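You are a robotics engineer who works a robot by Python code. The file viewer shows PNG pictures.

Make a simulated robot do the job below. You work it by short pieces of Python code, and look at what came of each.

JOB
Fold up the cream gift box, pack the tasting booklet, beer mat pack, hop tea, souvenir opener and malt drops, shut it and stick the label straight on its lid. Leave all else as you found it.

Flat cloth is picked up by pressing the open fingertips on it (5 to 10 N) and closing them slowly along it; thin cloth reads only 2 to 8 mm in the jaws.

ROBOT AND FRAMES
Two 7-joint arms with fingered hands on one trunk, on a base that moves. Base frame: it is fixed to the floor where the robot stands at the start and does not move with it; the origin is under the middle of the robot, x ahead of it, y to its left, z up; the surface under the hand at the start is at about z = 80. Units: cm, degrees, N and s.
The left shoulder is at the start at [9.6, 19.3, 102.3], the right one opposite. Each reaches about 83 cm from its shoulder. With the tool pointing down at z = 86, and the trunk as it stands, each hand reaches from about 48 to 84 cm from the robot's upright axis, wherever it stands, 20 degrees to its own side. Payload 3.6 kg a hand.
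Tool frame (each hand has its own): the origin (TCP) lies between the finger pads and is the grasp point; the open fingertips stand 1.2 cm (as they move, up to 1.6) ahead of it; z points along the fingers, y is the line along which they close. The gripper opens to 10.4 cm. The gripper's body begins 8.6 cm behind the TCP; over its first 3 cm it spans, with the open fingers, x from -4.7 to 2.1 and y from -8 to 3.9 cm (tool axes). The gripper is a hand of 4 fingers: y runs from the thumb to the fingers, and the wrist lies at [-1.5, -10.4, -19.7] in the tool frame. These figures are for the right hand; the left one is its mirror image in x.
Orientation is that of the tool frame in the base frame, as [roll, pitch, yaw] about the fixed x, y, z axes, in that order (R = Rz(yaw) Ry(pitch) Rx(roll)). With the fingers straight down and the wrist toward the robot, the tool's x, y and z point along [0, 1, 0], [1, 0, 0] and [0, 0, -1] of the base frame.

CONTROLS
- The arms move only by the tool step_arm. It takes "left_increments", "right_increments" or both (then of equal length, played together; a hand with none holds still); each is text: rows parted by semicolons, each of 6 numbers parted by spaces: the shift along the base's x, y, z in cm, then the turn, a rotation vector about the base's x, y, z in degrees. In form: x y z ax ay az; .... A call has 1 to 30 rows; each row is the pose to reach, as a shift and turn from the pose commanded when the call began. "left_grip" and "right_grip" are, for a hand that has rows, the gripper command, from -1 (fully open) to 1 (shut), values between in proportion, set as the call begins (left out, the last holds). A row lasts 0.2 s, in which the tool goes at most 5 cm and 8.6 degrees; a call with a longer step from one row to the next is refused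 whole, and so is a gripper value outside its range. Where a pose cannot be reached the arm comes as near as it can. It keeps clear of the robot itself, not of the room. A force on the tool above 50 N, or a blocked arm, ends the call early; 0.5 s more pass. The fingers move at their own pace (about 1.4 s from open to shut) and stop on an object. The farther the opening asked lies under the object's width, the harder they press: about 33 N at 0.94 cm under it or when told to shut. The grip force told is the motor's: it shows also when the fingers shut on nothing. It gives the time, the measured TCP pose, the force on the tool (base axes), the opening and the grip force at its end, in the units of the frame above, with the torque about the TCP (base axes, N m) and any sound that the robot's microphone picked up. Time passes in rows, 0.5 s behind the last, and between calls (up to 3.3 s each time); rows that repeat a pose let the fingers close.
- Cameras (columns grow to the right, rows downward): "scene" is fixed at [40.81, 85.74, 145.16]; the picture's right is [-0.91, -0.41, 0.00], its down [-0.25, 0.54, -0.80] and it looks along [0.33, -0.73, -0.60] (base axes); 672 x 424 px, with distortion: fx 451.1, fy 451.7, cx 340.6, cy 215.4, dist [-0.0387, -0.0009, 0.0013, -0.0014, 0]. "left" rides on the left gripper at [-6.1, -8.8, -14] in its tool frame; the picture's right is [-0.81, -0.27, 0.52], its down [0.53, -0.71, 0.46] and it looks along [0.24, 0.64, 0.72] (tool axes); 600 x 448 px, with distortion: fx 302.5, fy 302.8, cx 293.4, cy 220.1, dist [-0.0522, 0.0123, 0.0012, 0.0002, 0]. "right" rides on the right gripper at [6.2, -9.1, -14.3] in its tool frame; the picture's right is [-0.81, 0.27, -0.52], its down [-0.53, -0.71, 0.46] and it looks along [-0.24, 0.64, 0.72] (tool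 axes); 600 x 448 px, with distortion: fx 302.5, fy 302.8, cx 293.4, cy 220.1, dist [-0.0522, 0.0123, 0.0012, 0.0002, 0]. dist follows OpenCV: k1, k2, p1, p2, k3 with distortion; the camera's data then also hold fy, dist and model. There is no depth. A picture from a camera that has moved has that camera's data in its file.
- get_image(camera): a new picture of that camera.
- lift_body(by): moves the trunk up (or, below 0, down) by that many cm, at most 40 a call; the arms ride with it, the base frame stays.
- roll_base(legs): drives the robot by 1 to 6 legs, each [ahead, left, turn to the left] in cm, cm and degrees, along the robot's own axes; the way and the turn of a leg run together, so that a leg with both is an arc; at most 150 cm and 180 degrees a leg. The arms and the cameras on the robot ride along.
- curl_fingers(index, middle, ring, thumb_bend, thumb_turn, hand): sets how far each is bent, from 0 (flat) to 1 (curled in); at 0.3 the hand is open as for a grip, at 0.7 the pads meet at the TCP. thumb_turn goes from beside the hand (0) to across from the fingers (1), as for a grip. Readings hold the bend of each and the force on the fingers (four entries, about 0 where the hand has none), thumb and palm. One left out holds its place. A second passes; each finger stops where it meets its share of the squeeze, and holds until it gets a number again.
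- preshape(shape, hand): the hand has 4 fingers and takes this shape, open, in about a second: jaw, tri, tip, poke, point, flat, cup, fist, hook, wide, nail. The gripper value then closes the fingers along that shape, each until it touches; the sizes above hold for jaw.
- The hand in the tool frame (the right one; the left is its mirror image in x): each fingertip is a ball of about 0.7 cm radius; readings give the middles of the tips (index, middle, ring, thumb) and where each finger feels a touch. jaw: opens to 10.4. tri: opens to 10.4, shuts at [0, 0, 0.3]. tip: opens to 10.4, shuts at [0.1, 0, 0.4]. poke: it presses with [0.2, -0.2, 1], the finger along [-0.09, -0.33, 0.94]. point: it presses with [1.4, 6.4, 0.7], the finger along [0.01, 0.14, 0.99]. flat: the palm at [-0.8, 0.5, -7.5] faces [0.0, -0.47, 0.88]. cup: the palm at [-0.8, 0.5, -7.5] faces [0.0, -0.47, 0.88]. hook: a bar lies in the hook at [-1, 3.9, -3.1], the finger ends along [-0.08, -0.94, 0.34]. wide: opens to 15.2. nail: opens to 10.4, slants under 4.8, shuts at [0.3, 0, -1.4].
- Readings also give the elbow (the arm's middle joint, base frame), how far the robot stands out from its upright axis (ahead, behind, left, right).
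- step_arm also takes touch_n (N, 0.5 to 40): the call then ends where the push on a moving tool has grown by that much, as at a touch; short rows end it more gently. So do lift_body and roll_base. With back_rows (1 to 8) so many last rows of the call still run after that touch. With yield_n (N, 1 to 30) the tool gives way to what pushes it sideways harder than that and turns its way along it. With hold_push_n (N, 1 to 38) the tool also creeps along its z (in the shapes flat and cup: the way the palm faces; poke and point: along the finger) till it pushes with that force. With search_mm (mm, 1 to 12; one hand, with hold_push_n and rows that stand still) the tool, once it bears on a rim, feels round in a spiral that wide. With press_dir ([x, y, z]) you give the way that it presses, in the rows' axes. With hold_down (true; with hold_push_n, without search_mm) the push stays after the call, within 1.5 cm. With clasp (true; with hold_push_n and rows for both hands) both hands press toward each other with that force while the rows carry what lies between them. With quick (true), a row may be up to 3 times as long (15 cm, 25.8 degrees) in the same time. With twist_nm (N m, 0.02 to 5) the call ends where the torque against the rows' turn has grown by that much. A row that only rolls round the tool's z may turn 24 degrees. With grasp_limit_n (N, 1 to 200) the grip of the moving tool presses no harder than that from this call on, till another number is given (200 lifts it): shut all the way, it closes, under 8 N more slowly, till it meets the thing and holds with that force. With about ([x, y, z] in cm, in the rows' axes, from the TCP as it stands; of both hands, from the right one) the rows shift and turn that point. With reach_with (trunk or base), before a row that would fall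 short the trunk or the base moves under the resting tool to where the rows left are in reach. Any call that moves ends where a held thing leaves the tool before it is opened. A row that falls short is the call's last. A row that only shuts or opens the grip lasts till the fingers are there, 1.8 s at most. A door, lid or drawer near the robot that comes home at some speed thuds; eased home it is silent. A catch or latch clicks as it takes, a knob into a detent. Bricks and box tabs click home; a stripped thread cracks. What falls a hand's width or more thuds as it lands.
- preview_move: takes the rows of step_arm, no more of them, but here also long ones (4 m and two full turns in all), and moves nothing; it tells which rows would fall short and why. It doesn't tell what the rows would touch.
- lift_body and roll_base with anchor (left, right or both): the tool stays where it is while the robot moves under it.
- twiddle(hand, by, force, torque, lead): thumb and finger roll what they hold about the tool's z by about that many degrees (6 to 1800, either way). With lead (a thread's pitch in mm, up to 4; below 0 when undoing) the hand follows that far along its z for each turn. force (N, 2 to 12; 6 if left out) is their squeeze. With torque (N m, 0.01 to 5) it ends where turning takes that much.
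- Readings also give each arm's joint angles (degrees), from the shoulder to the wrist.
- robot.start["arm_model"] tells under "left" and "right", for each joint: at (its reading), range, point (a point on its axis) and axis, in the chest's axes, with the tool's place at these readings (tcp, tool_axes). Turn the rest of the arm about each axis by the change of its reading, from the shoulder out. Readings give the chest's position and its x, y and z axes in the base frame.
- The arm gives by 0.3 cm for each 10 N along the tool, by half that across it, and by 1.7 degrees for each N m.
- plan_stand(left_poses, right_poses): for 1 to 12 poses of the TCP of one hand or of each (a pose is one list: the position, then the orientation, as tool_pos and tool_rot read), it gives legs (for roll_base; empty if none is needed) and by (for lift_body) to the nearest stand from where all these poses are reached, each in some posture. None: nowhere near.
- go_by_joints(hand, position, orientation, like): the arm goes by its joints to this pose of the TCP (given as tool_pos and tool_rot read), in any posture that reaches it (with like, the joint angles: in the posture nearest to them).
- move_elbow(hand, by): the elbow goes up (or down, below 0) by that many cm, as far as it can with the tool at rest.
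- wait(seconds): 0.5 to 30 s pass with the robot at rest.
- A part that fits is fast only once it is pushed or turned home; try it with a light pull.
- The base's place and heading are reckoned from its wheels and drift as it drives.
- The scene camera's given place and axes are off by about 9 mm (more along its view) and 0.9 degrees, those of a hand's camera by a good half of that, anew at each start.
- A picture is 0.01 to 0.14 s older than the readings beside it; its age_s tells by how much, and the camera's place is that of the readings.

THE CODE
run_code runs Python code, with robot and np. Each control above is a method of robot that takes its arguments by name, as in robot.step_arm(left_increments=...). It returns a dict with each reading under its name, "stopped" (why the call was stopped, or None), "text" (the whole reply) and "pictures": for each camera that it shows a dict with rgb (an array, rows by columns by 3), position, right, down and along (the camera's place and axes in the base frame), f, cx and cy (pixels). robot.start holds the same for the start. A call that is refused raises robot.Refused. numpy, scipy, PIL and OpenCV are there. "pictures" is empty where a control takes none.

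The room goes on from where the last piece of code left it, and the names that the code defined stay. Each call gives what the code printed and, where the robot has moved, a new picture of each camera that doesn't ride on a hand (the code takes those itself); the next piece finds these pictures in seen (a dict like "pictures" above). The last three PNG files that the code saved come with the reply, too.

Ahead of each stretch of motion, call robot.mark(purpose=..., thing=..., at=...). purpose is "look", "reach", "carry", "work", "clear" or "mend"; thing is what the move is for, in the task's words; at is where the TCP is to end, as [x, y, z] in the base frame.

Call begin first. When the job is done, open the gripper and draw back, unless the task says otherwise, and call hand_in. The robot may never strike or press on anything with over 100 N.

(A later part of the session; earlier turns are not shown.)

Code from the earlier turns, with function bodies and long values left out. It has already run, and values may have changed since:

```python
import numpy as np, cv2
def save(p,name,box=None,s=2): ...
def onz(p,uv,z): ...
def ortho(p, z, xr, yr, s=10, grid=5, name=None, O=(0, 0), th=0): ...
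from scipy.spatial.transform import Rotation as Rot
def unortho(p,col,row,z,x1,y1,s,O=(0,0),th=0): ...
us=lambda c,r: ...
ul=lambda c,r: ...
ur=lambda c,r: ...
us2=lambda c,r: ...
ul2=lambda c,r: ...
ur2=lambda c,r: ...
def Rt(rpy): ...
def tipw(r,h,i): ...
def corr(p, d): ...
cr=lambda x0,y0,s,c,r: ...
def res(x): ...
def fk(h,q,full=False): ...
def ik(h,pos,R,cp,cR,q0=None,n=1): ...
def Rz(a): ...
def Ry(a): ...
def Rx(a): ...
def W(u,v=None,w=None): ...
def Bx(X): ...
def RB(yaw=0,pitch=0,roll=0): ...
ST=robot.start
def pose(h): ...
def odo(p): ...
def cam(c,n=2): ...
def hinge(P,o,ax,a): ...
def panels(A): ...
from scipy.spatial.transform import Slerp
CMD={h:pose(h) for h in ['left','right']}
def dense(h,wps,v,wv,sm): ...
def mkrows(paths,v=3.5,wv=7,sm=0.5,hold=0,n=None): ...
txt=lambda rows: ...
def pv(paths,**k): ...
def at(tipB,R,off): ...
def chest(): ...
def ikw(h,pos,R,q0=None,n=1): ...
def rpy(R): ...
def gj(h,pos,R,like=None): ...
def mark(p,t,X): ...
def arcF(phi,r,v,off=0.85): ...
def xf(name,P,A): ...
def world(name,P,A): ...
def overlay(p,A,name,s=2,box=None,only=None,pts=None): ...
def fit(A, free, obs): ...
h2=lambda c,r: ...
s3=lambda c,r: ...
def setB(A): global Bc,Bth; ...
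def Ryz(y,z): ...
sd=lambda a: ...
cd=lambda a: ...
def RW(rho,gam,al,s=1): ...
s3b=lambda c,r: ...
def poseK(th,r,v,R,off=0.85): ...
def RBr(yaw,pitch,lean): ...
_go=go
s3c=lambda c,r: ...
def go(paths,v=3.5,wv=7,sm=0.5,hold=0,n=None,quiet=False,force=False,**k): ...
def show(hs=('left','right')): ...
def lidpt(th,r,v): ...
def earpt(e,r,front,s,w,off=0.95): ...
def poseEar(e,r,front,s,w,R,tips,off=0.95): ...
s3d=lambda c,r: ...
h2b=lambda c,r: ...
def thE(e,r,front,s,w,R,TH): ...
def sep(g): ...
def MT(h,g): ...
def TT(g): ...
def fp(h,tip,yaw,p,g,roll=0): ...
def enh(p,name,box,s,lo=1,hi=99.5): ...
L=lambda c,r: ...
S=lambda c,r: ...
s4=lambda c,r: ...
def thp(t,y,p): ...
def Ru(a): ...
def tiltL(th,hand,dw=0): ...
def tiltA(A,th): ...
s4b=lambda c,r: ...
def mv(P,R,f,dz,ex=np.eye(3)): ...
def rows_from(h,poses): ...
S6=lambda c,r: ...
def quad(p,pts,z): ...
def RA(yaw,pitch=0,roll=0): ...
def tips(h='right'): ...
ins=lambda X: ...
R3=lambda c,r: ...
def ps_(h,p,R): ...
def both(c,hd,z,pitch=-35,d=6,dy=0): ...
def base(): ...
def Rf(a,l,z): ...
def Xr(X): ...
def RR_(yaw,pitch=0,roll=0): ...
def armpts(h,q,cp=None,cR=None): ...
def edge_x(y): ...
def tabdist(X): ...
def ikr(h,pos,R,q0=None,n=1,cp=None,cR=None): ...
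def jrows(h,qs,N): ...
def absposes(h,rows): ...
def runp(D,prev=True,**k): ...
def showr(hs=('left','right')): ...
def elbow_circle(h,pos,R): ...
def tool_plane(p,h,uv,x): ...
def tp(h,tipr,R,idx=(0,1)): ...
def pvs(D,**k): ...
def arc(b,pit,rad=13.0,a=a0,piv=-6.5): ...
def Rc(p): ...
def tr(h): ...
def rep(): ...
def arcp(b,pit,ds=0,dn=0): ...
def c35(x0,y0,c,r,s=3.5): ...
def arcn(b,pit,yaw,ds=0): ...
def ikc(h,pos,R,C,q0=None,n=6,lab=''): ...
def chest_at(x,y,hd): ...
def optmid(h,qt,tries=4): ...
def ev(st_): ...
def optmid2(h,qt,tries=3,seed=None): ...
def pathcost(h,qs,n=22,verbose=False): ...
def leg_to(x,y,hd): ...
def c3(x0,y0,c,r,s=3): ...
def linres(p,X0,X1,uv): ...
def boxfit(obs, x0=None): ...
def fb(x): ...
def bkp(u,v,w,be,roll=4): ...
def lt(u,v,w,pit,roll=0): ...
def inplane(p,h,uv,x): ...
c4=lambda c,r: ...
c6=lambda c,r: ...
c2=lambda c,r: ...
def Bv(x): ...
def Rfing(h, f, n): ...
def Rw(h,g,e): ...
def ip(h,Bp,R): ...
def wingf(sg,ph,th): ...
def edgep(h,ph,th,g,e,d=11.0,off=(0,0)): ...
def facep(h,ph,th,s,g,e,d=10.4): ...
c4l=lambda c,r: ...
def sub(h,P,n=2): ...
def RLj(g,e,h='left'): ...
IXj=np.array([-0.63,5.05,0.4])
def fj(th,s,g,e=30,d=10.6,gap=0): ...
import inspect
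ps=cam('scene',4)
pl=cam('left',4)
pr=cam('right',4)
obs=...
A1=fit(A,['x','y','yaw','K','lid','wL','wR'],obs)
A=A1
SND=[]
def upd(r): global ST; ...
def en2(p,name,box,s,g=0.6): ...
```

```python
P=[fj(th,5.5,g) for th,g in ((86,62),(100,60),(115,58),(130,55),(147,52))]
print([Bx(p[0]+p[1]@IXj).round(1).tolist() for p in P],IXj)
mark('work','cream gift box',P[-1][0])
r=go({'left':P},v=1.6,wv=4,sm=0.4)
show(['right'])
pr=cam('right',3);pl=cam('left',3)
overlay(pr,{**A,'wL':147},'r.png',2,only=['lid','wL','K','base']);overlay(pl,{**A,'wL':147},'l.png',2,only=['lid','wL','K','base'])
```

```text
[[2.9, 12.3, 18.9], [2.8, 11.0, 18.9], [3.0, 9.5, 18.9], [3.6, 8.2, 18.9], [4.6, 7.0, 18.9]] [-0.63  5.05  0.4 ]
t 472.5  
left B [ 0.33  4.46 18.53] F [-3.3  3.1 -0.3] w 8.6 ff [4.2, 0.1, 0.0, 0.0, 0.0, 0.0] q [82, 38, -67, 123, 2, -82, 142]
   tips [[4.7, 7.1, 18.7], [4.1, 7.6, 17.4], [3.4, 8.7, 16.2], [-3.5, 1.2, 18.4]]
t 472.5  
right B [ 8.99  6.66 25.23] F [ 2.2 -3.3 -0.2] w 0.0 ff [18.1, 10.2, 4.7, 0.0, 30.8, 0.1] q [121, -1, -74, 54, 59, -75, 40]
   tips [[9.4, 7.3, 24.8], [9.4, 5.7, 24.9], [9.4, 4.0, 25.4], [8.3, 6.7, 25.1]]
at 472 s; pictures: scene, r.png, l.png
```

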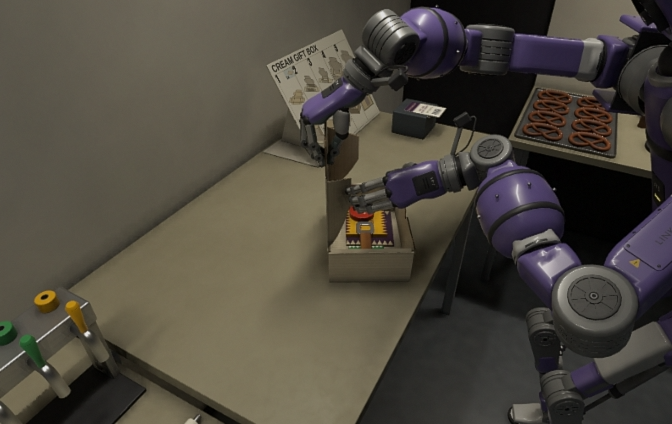

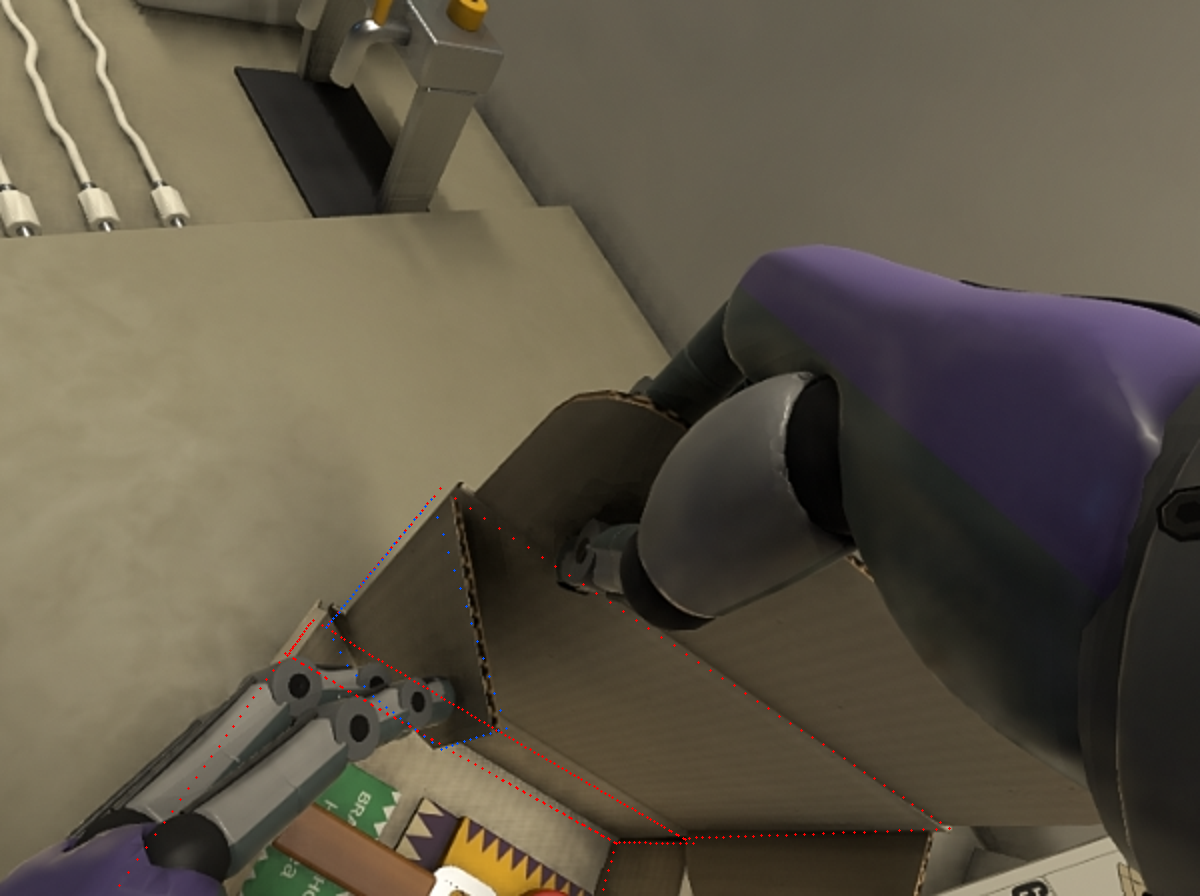

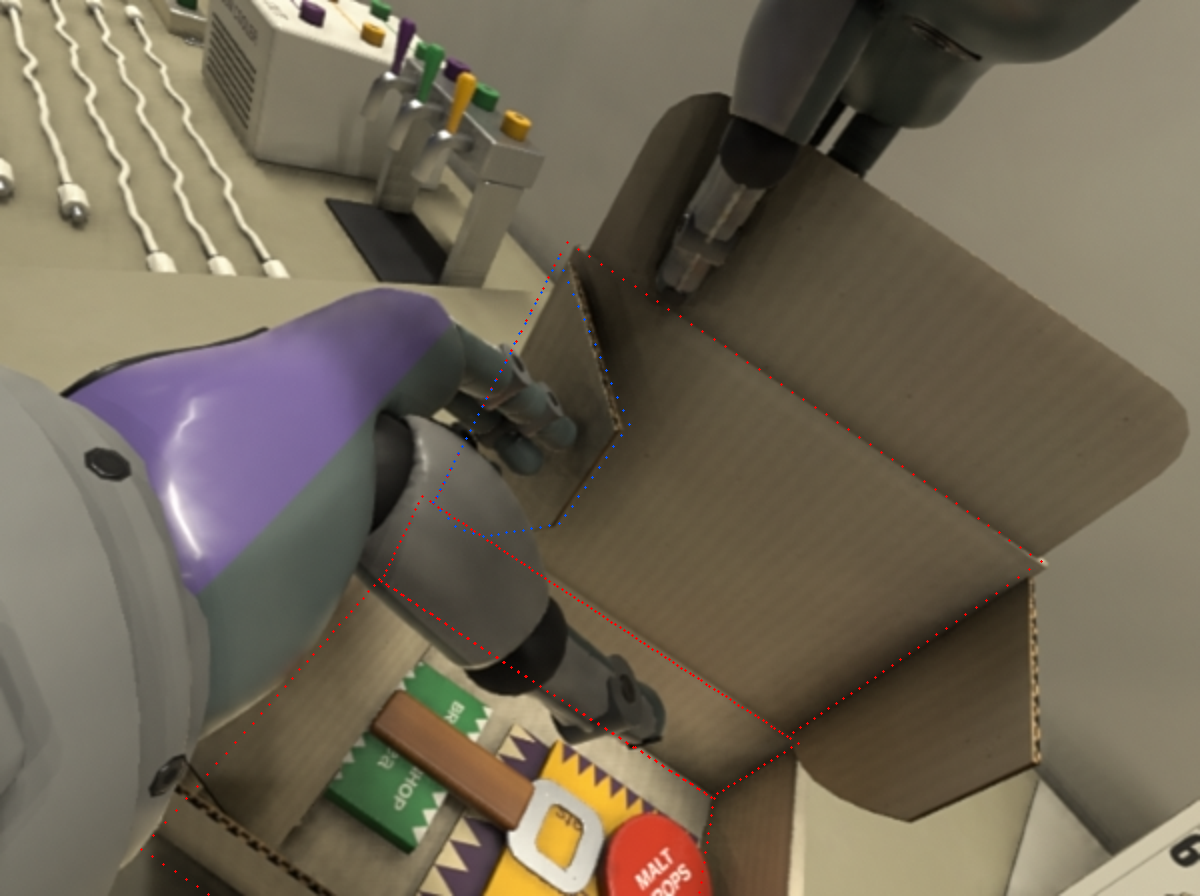

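```python
en2(pl,'l2.png',(60,300,260,448),6)
Rw90=RB(-90)
def slerpR(Ra,Rb,f): return Slerp([0,1],Rot.from_matrix(np.array([Ra,Rb])))(f).as_matrix()
P=[fj(125,5.5,58,gap=0.6),fj(100,5.8,66,gap=1.2),(W(-3.5,13.5,19),RLj(90,38)),(W(-5,14,18.5),RLj(125,60)),(W(-4.8,12.5,16),RLj(160,82)),(W(-4.4,11.8,11.5),Rw90)]
print(pvs({'left':P}))
q=ST['left_joint angles']
for p in P+[(W(-4.3,12,1.5),Rw90)]: q=ikw('left',p[0],p[1],q)
```

```text
ok
left q [ 51.  24. -28. 129.   1. -76. 104.] err 0.02 margin 15 elbowB [-33.  36.  10.] wristB [-20.  17.  27.]
left q [ 45.  30. -16. 131.  18. -68.  93.] err 0.0 margin 13 elbowB [-35.  40.  10.] wristB [-19.  23.  27.]
left q [ 59.  58. -28. 121.  60. -48.  74.] err 0.0 margin 23 elbowB [-33.  51.  22.] wristB [-14.  30.  30.]
left q [ 88.  58. -52. 106.  92. -61.  24.] err 0.0 margin 38 elbowB [-27.  49.  28.] wristB [-7. 29. 35.]
left q [ 99.  50. -64.  98.  95. -68. -14.] err 0.0 margin 46 elbowB [-23.  45.  30.] wristB [-4. 24. 35.]
left q [ 96.  45. -65.  93.  97. -69. -40.] err 0.0 margin 46 elbowB [-23.  43.  28.] wristB [-3. 22. 31.]
left q [ 82.  42. -61.  86.  90. -64. -49.] err 0.0 margin 51 elbowB [-24.  42.  22.] wristB [-3. 22. 21.]
at 472 s; pictures: scene, l2.png
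```

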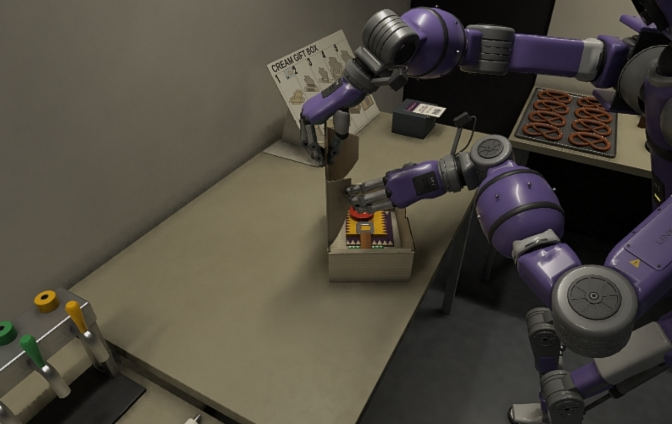

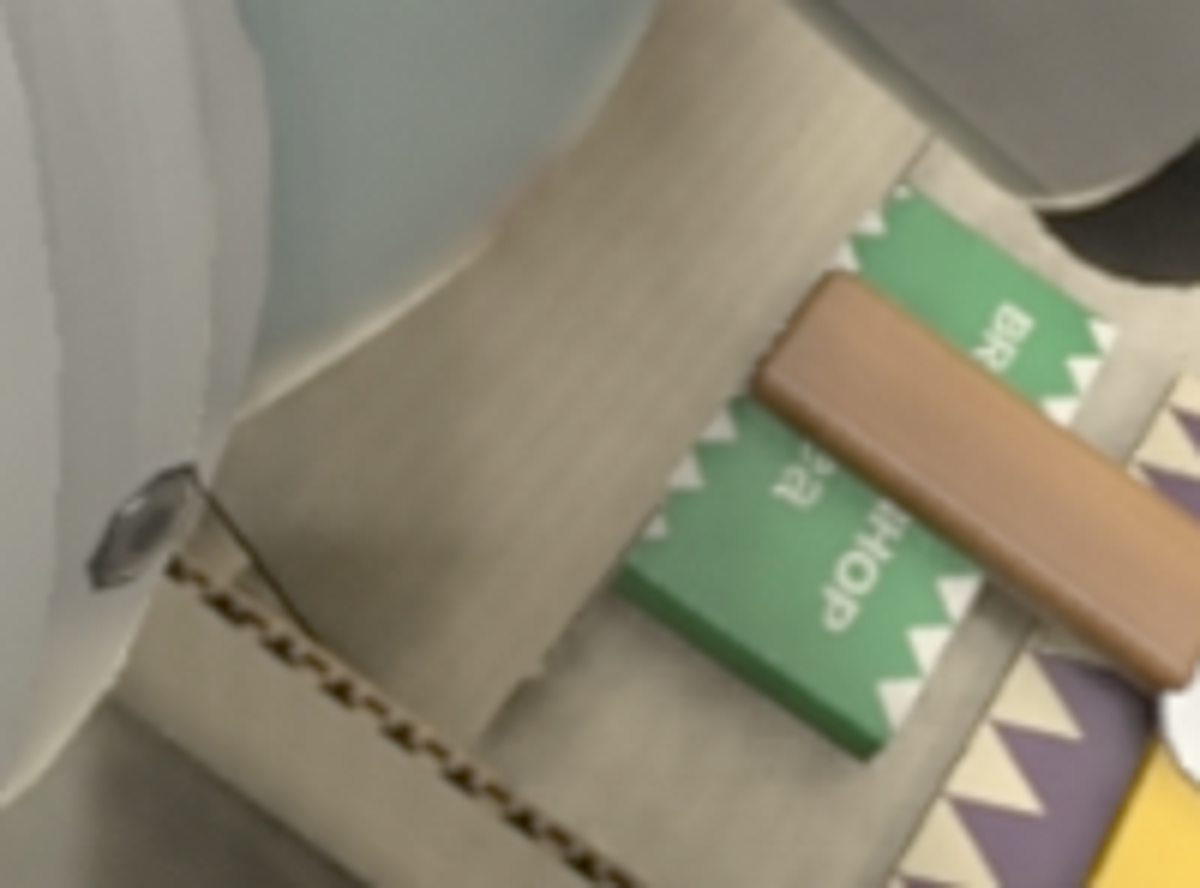

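```python
P=[fj(125,5.5,58,gap=0.6),fj(100,5.8,66,gap=1.2),(W(-3.8,13.6,19),RLj(90,38)),(W(-6,14,18.5),RLj(125,60)),(W(-6,12.6,16),RLj(160,82)),(W(-4.4,11.8,11.5),Rw90)]
mark('mend','cream gift box',P[-1][0])
r=go({'left':P},v=3.5,wv=7.5,sm=0.5)
show(['right'])
pr=cam('right',3);pl=cam('left',3)
overlay(pr,{**A,'wL':92},'r.png',2,only=['lid','wL','K','base']);overlay(pl,{**A,'wL':92},'l.png',2,only=['lid','wL','K','base','F','sL'])
```

```text
t 477.2  
left B [-4.32 11.84 11.53] F [ 1.3  0.1 -0.3] w 8.58 ff [0.0, 0.2, 0.0, 0.0, 0.0, 0.0] q [104, 48, -77, 92, 104, -63, -42]
   tips [[-4.9, 6.9, 11.2], [-3.3, 6.9, 11.1], [-1.6, 6.8, 11.6], [-4.3, 16.9, 11.2]]
t 477.2  
right B [ 8.93  6.79 25.19] F [ 1.2 -0.8  0.1] w 0.0 ff [17.4, 10.0, 4.0, 0.0, 31.4, 0.0] q [122, -1, -74, 54, 59, -75, 40]
   tips [[9.3, 7.5, 24.8], [9.3, 5.7, 24.8], [9.4, 4.0, 25.3], [8.2, 6.8, 25.0]]
at 477 s; pictures: scene, r.png, l.png
```

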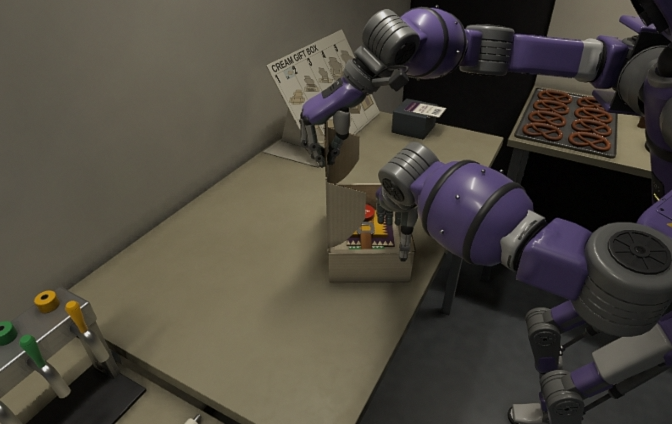

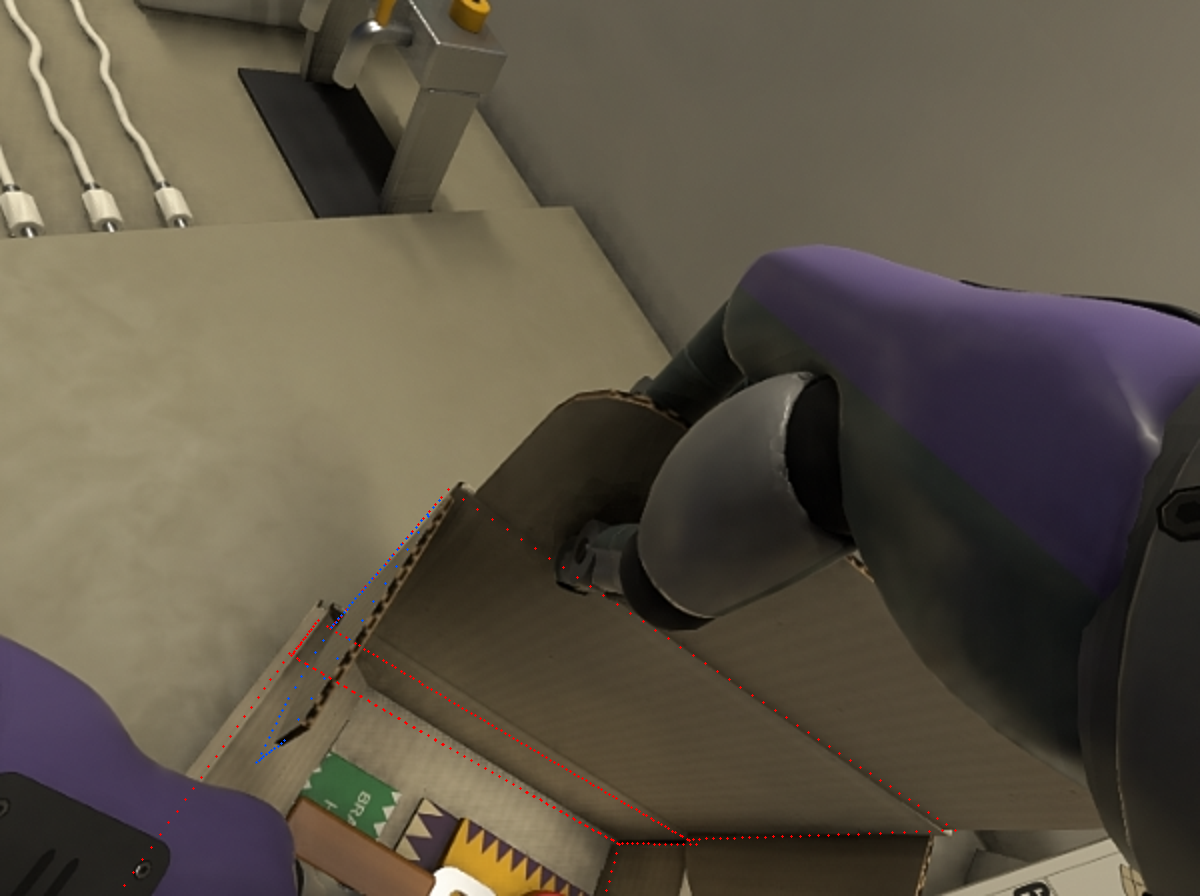

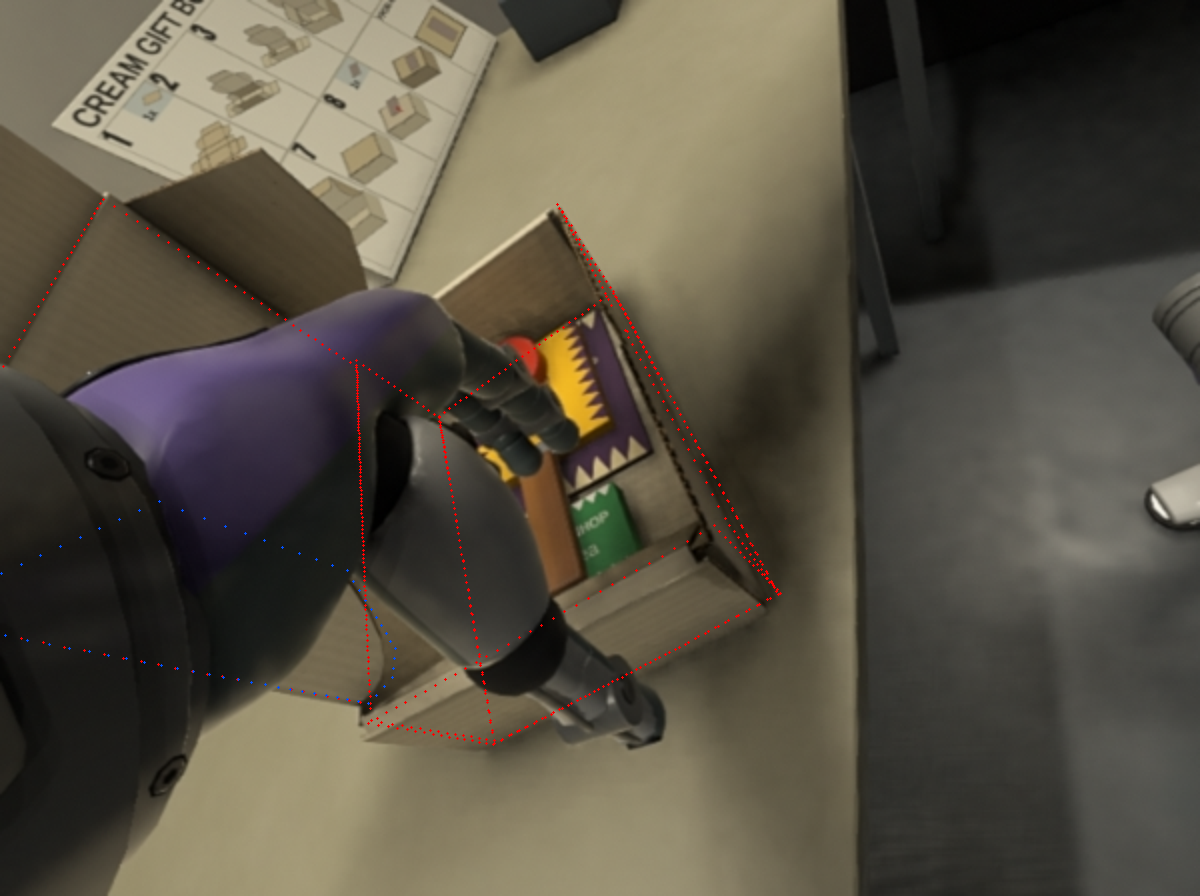

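```python
en2(pl,'l.png',(290,220,410,340),8);en2(pl,'l2.png',(160,290,280,390),8);en2(pl,'l3.png',(220,90,350,240),6)
```

```text
at 477 s; pictures: l.png, l2.png, l3.png
```

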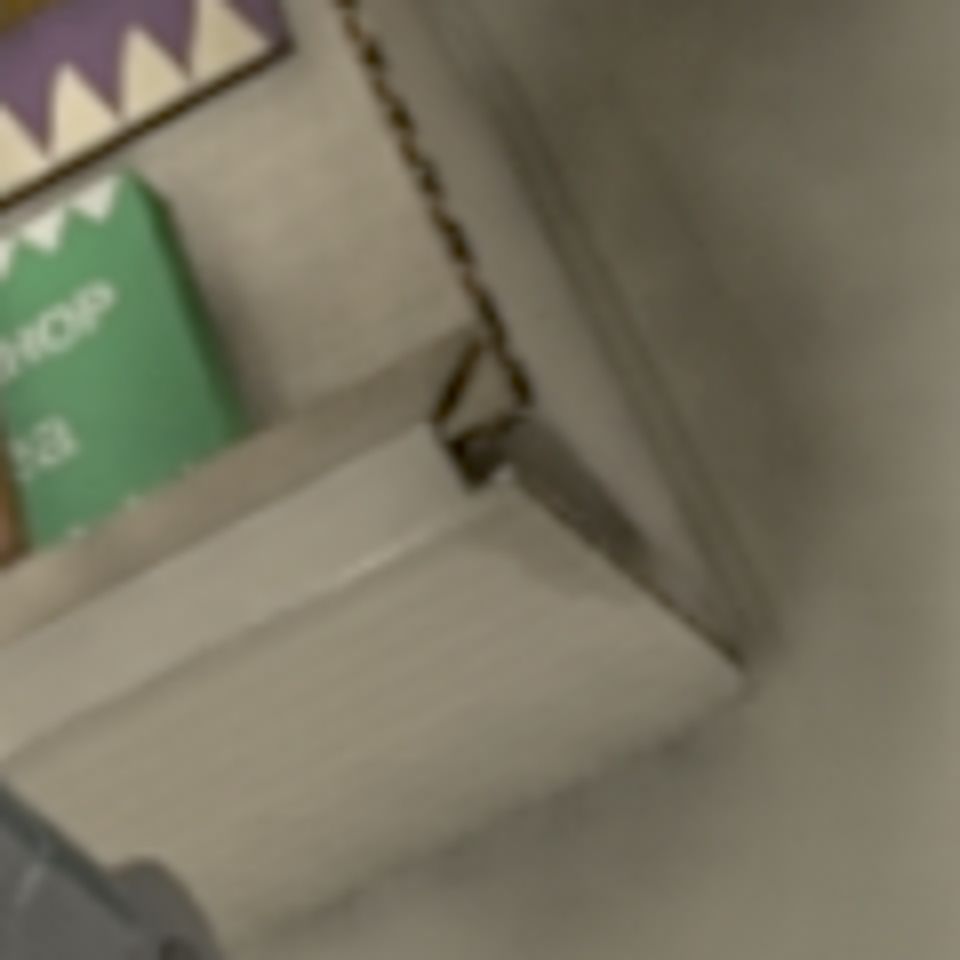

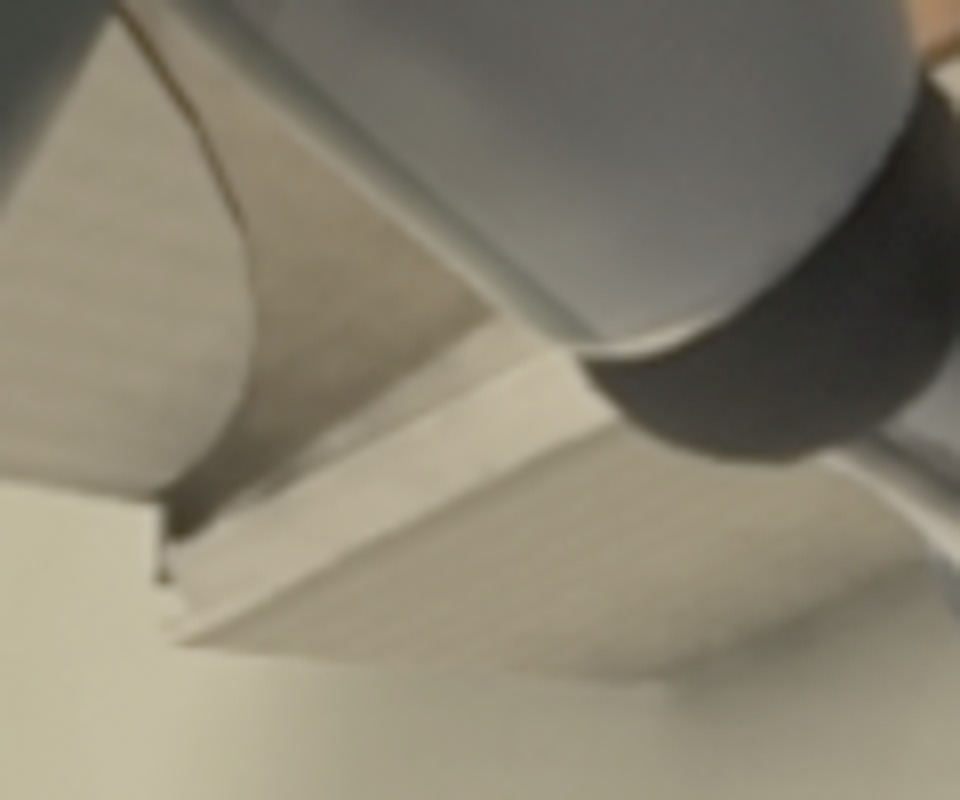

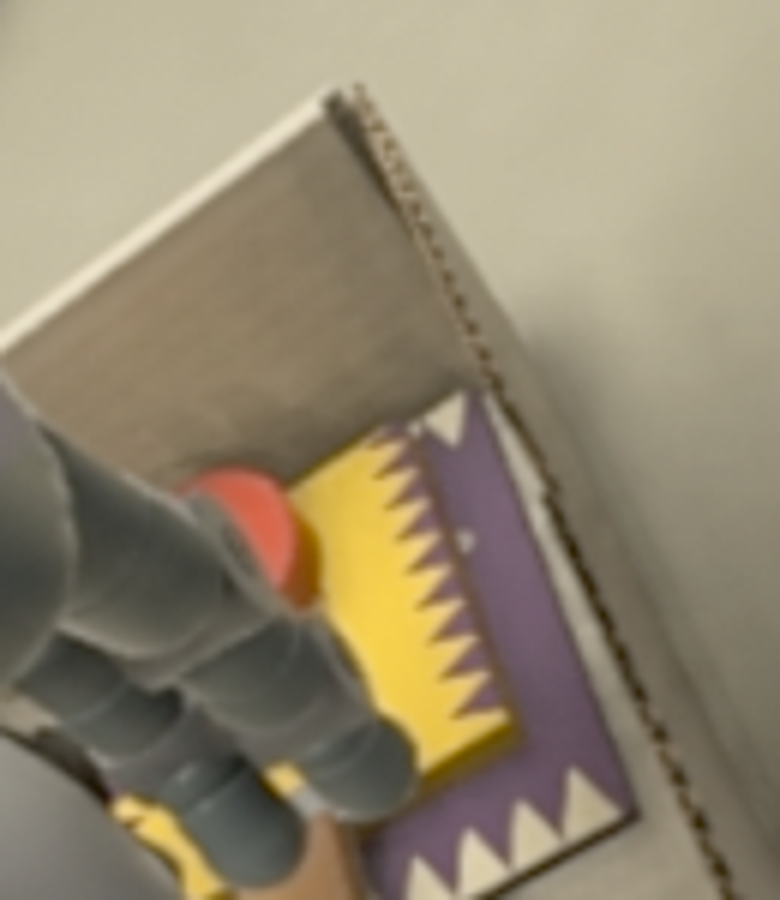

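```python
for nm,uv,z in (('foot front',c3(290,220,745,670,8),79.95),('foot back',c3(160,290,660,682,8),79.95),('top out front',c3(290,220,510,478,8),88.1),('top out back',c3(160,290,178,645,8),88.1),('top in front',c3(290,220,435,422,8),88.1),('F top L',c3(290,220,530,405,8),88.0),('F top R',c3(220,90,357,88,6),88.0),('R wall in front',c3(220,90,325,115,6),88.1),('tea',c3(290,220,128,172,8),81.5)):
    print(nm,Bx(onz(pl,uv,z)).round(2))
```

```text
foot front [[-7.17 12.11  0.15]]
foot back [[ 8.81 11.94  0.15]]
top out front [[-7.31 12.76  8.3 ]]
top out back [[ 8.53 12.42  8.3 ]]
top in front [[-6.94 11.97  8.3 ]]
F top L [[-7.72 12.22  8.2 ]]
F top R [[ -8.41 -11.22   8.2 ]]
R wall in front [[ -7.61 -10.97   8.3 ]]
tea [[-3.17  2.99  1.7 ]]
at 477 s; pictures: none, as the robot has not moved
```

```python
Rq=RB(-91.5)
mark('mend','cream gift box',W(-4.0,11.7,1.7))
r=go({'left':[(W(-4.1,11.9,6),Rq,2.2),(W(-4.0,11.7,1.7),Rq,1.1)]},left_grip=0.5)
tips('left')
r=upd(robot.step_arm(left_increments='0 0 0 0 0 0',left_grip=1));show();tips('left')
pr=cam('right',3);pl=cam('left',3)
overlay(pr,None,'r.png',2);overlay(pl,None,'l.png',2)
```

```text
t 479.2  
left B [-3.83 11.7   1.63] F [-0.5  3.2  2.1] w 2.23 ff [0.8, 0.0, 0.0, 0.0, 3.3, 0.0] q [95, 44, -80, 84, 102, -56, -52]
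   tips [[-4.5, 10.5, 1.5], [-2.8, 10.2, 1.3], [-1.1, 10.0, 1.6], [-3.9, 13.3, 1.5]]
[58.01, 20.24, 81.43] [-179.9, 0.2, 25.2] w 2.23 gf 3.7 bend [0.68, 0.65, 0.64, 0.61, 1.0] 
  [[-0.64, 1.19, 0.17], [1.08, 1.44, 0.32], [2.81, 1.6, -0.02], [-0.12, -1.61, 0.1]] 
  touch [[-0.56, 0.59, 0.27], None, None, [-0.17, -0.82, 0.08]] 
  z [81.26, 81.1, 81.44, 81.33]
t 479.9  
left B [-3.85 11.75  1.64] F [0.4 1.8 0. ] w 1.6 ff [4.5, 1.3, 0.0, 0.1, 7.2, 0.1] q [95, 44, -80, 84, 102, -56, -52]
   tips [[-4.4, 10.9, 1.4], [-2.8, 10.7, 1.4], [-1.1, 10.4, 1.7], [-4.0, 12.9, 1.6]]
right B [ 8.92  6.76 25.2 ] F [ 0.1 -2.1 -0.5] w 0.0 ff [16.2, 10.7, 4.7, 0.0, 31.0, 0.1] q [122, -1, -74, 54, 59, -75, 40]
   tips [[9.4, 7.3, 24.7], [9.3, 5.7, 24.7], [9.4, 4.0, 25.3], [8.2, 6.7, 25.0]]
[57.97, 20.28, 81.44] [-179.9, 0.2, 25.2] w 1.6 gf 16.5 bend [0.7, 0.69, 0.66, 0.63, 1.0] 
  [[-0.54, 0.87, 0.21], [1.11, 1.04, 0.26], [2.82, 1.34, -0.06], [-0.18, -1.19, 0.02]] 
  touch [[-0.62, 0.38, 0.28], [1.1, 0.39, 0.22], None, [-0.12, -0.49, 0.09]] 
  z [81.23, 81.17, 81.49, 81.42]
at 480 s; pictures: scene, r.png, l.png
```

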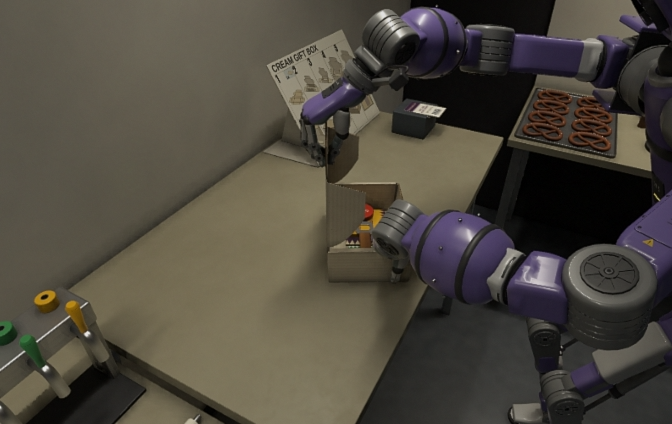

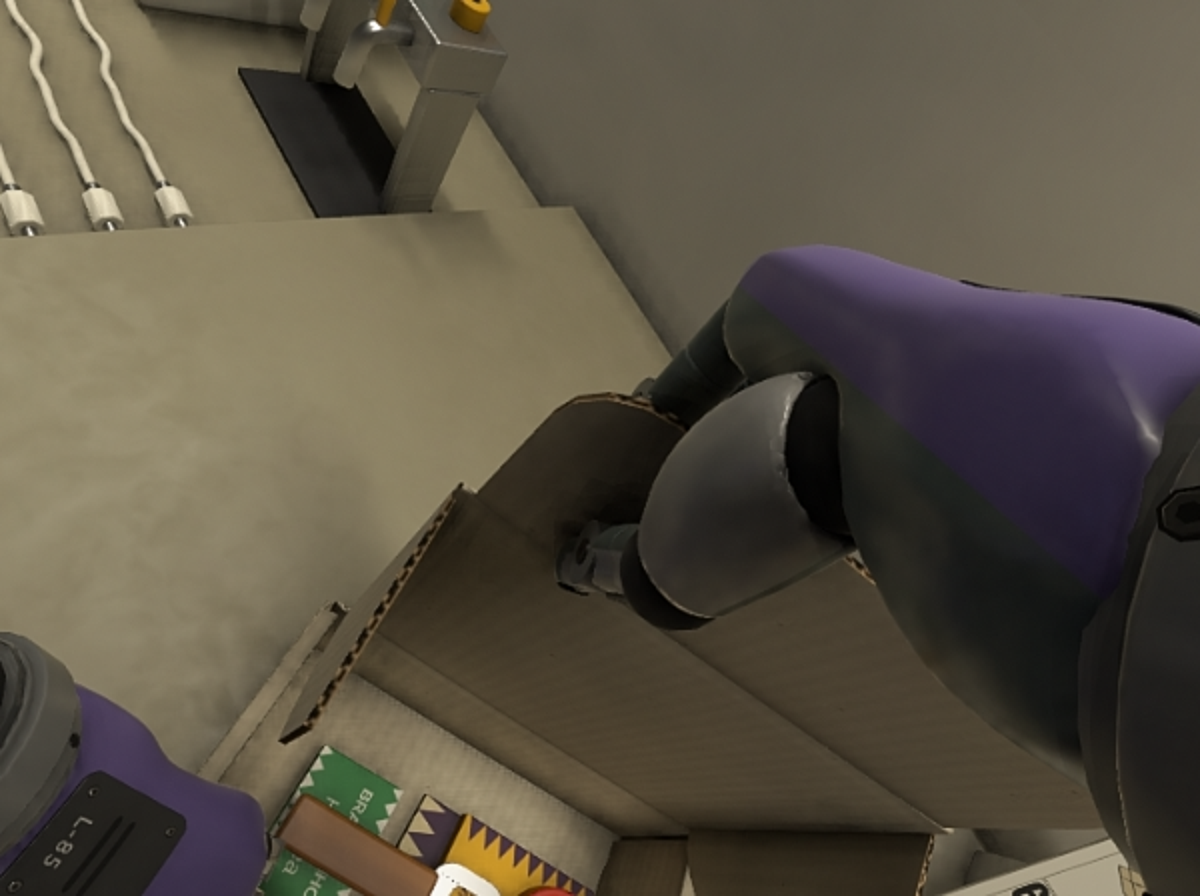

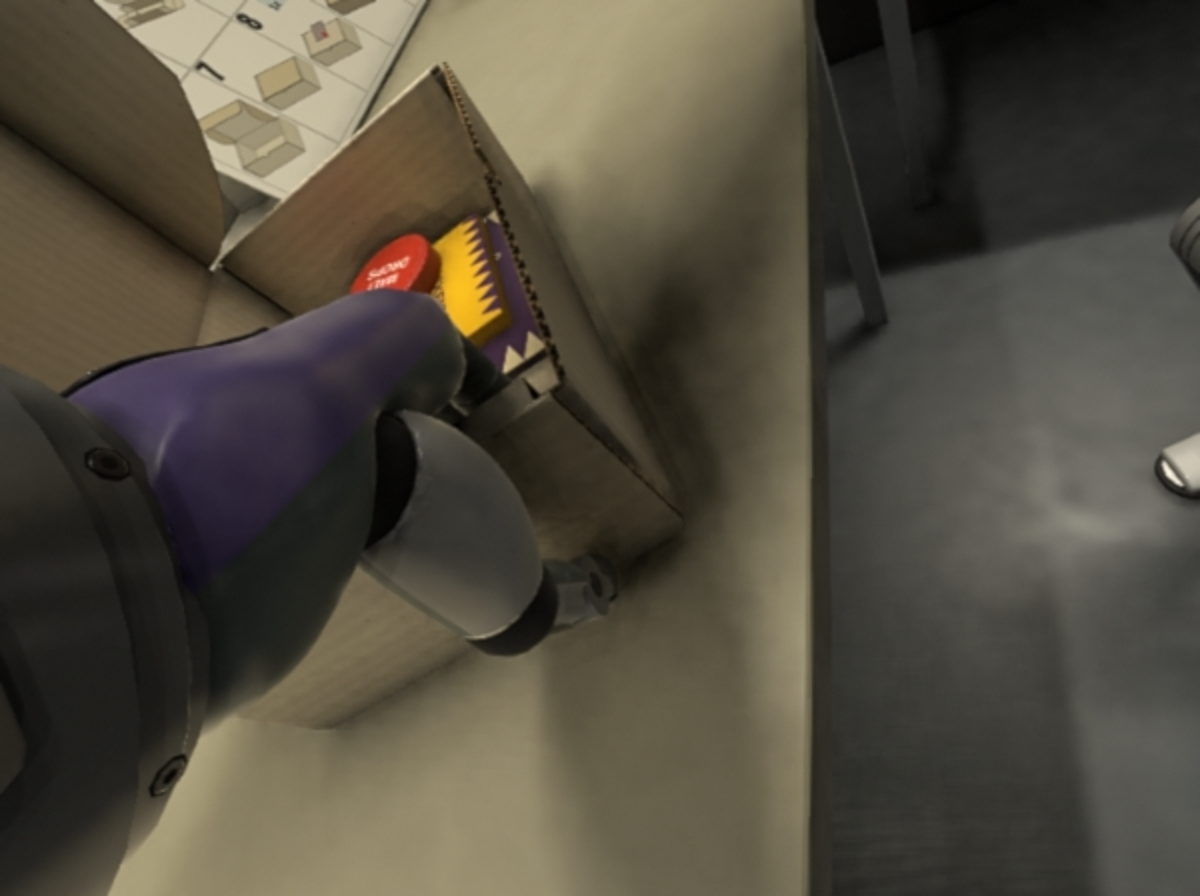

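```python
pr0=pr
mark('mend','cream gift box',W(-4.0,11.7,1.3))
r=upd(robot.step_arm(left_increments=';'.join(['0 0 0 0 0 0']*6),hold_push_n=14));show();tips('left')
print(r['text'][:300])
pr=cam('right',3);pl=cam('left',3)
en2(pr0,'r0.png',(90,290,220,448),6);en2(pr,'r.png',(90,290,220,448),6);en2(pl,'l.png',(200,150,360,330),5)
```

```text
t 481.6  
left B [-3.59 11.6   1.64] F [ 0.7  0.2 11.4] w 0.86 ff [20.6, 6.4, 1.4, 0.1, 26.5, 0.0] q [94, 43, -79, 84, 102, -55, -52]
   tips [[-4.8, 11.1, 1.3], [-2.5, 10.8, 1.5], [-0.8, 10.6, 1.7], [-3.9, 12.7, 1.6]]
right B [ 8.91  6.6  25.09] F [ 0.6 -1.7 -0.5] w 0.0 ff [16.3, 10.5, 4.5, 0.0, 30.5, 0.0] q [122, -1, -74, 54, 59, -75, 40]
   tips [[9.4, 7.2, 24.6], [9.3, 5.5, 24.6], [9.4, 3.8, 25.2], [8.2, 6.5, 24.9]]
[58.27, 20.26, 81.44] [179.6, -0.2, 25.4] w 0.86 gf 30.3 bend [0.7, 0.7, 0.7, 0.64, 1.0] 
  [[-1.17, 0.54, 0.38], [1.07, 0.81, 0.14], [2.81, 0.91, -0.03], [-0.29, -1.07, 0.07]] 
  touch [[-1.15, 0.32, 0.39], [1.09, 0.24, 0.21], [2.83, 0.27, -0.14], [-0.32, -0.58, 0.11]] 
  z [81.06, 81.31, 81.49, 81.36]
time_s: 481.6
left_tool_pos: [58.27, 20.26, 81.44]
left_tool_rot: [179.6, -0.2, 25.4]
left_force: [0.5, 0.5, 11.4]
left_mean force: [-2.46, 1.1, 12.14]
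left_wrist_torque: [-0.03, 0.03, 0.05]
left_gripper_width: 0.86
left_grasp_force: 30.3
left_shape: jaw
left_bend: [0.7, 0.7, 0.7, 0.64, 1.0]
left_fi
at 482 s; pictures: scene, r0.png, r.png, l.png
```

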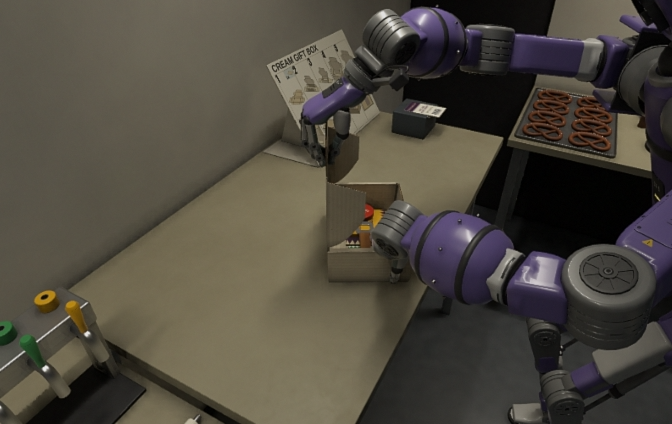

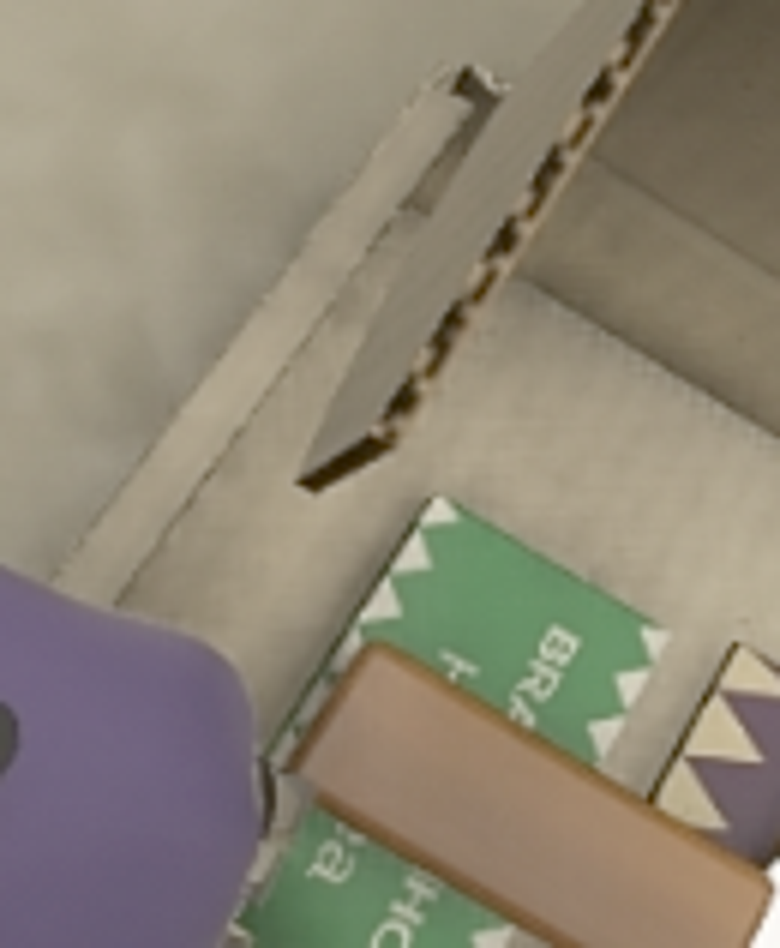

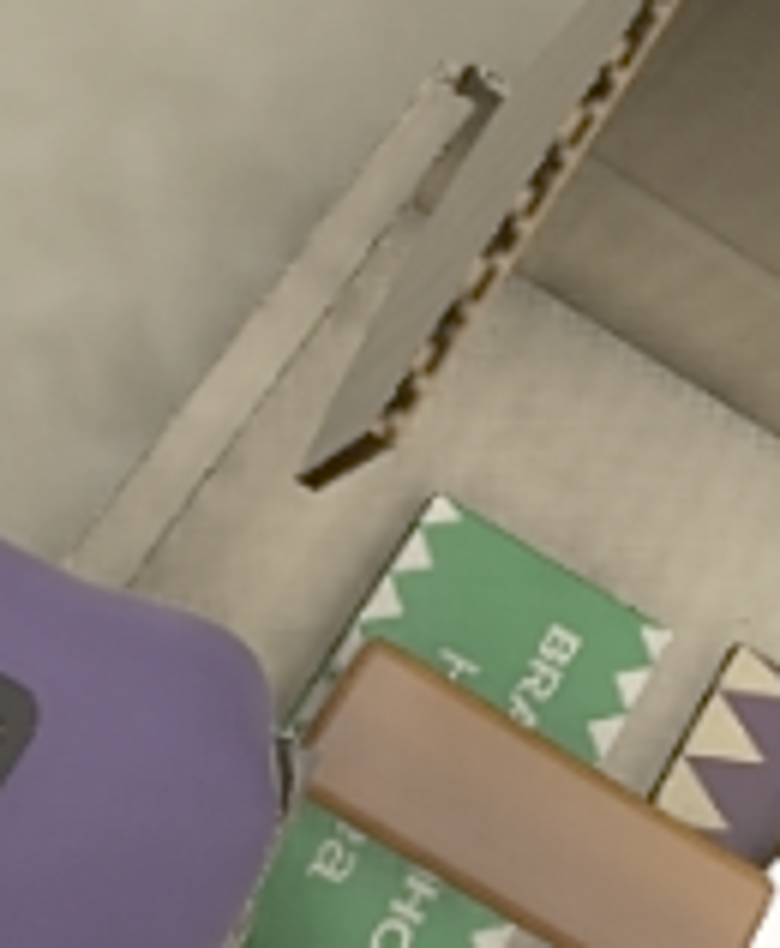

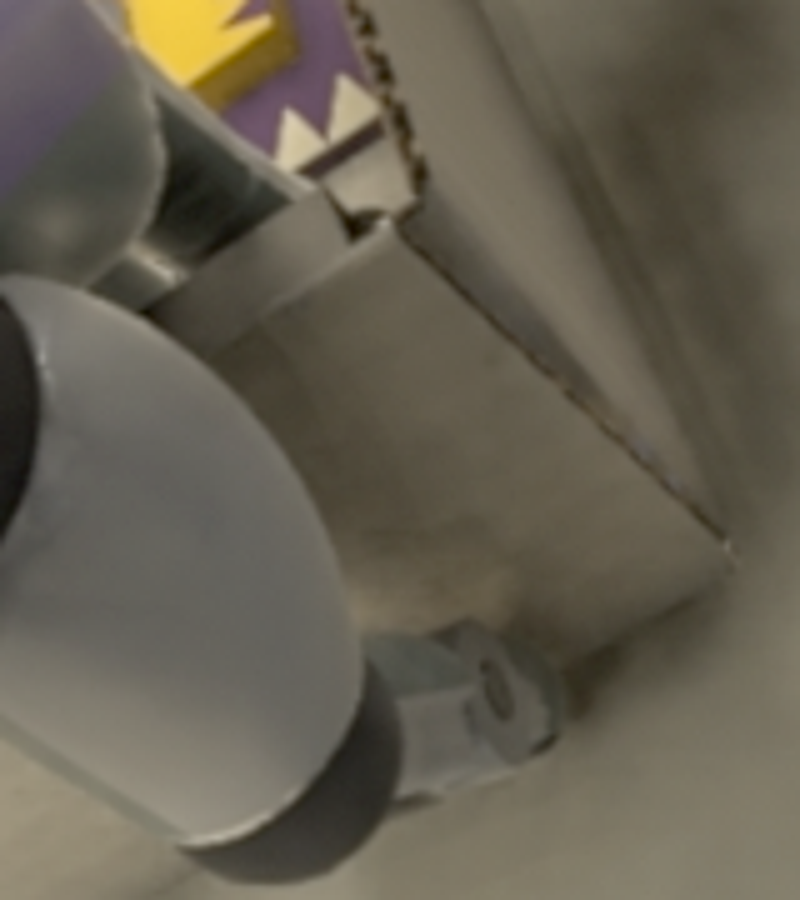

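```python
print(r['text']);print([k for k in r.keys()])
for nm,uv,z in (('foot front',c3(200,150,730,555,5),79.95),('top out front',c3(200,150,388,220,5),88.1),('top in front',c3(200,150,320,190,5),88.1),('F top L',c3(200,150,420,195,5),88.0)):
    print(nm,Bx(onz(pl,uv,z)).round(2))
for nm,uv,z in (('top out back',c3(90,290,445,68,6),88.1),('top in back',c3(90,290,475,105,6),88.1),('top out',c3(90,290,68,565,6),88.1),('top in',c3(90,290,128,585,6),88.1),('foot in back',c3(90,290,420,210,6),80.3)):
    print(nm,Bx(onz(pr,uv,z)).round(2))
print(Bx(pr['position']))
```

```text
time_s: 481.6
left_tool_pos: [58.27, 20.26, 81.44]
left_tool_rot: [179.6, -0.2, 25.4]
left_force: [0.5, 0.5, 11.4]
left_mean force: [-2.46, 1.1, 12.14]
left_wrist_torque: [-0.03, 0.03, 0.05]
left_gripper_width: 0.86
left_grasp_force: 30.3
left_shape: jaw
left_bend: [0.7, 0.7, 0.7, 0.64, 1.0]
left_finger forces: [20.6, 6.4, 1.4, 0.1, 26.5, 0.0]
left_fingertips: [[-1.17, 0.54, 0.38], [1.07, 0.81, 0.14], [2.81, 0.91, -0.03], [-0.29, -1.07, 0.07]]
left_touch: [[-1.15, 0.32, 0.39], [1.09, 0.24, 0.21], [2.83, 0.27, -0.14], [-0.32, -0.58, 0.11]]
left_joint angles: [94.3, 43.3, -79.2, 83.6, 101.9, -55.3, -52.0]
left_elbow: [27.59, 38.89, 106.19]
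right_tool_pos: [71.69, 21.33, 104.89]
right_tool_rot: [179.5, -0.1, 120.3]
right_force: [1.3, -1.2, -0.5]
right_mean force: [1.02, -1.07, -0.03]
right_wrist_torque: [0.01, 0.02, 0.15]
right_gripper_width: 0.0
right_grasp_force: 32.8
right_shape: jaw
right_bend: [0.7, 0.71, 0.71, 0.7, 1.0]
right_finger forces: [16.3, 10.5, 4.5, 0.0, 30.5, 0.0]
right_fingertips: [[0.52, 0.55, 0.46], [-1.13, 0.34, 0.48], [-2.79, 0.26, -0.14], [-0.06, -0.72, 0.19]]
right_touch: [[0.5, 0.11, 0.4], [-0.98, -0.07, 0.35], [-2.79, -0.22, -0.1], [0.06, -0.32, 0.21]]
right_joint angles: [121.5, -1.1, -74.3, 53.6, 58.9, -75.0, 40.2]
right_elbow: [51.07, -10.68, 118.07]
left joints allow a turn about the tool's z of: [120.0, -200.0]
trunk travel left (down, up): [-39.2, 14.4]
robot x, y, heading: [10.3, -5.79, 16.0]
stands out: [71.7, 26.1, 45.7, 26.0]
chest position: [15.16, -4.55, 116.8]
chest axes: [[0.841, 0.2434, -0.4832], [-0.2779, 0.9606, 0.0003], [0.4643, 0.1341, 0.8755]]
stops so far: 3, the hardest at 56 N
['stopped', 'text', 'time_s', 'left_tool_pos', 'left_tool_rot', 'left_force', 'left_mean force', 'left_wrist_torque', 'left_gripper_width', 'left_grasp_force', 'left_shape', 'left_bend', 'left_finger forces', 'left_fingertips', 'left_touch', 'left_joint angles', 'left_elbow', 'right_tool_pos', 'right_tool_rot', 'right_force', 'right_mean force', 'right_wrist_torque', 'right_gripper_width', 'right_grasp_force', 'right_shape', 'right_bend', 'right_finger forces', 'right_fingertips', 'right_touch', 'right_joint angles', 'right_elbow', "left joints allow a turn about the tool's z of", 'trunk travel left (down, up)', 'robot x, y, heading', 'stands out', 'chest position', 'chest axes', 'stops so far', 'pictures']
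foot front [[-7.04 11.88  0.15]]
top out front [[-7.25 12.19  8.3 ]]
top in front [[-6.74 11.33  8.3 ]]
F top L [[-7.56 12.05  8.2 ]]
top out back [[ 9.  11.6  8.3]]
top in back [[ 8.76 10.88  8.3 ]]
top out [[ 1.   11.83  8.3 ]]
top in [[ 1.12 11.03  8.3 ]]
foot in back [[ 8.93 10.39  0.5 ]]
[-0.57181028 11.66701644 38.97984002]
at 482 s; pictures: none, as the robot has not moved
```

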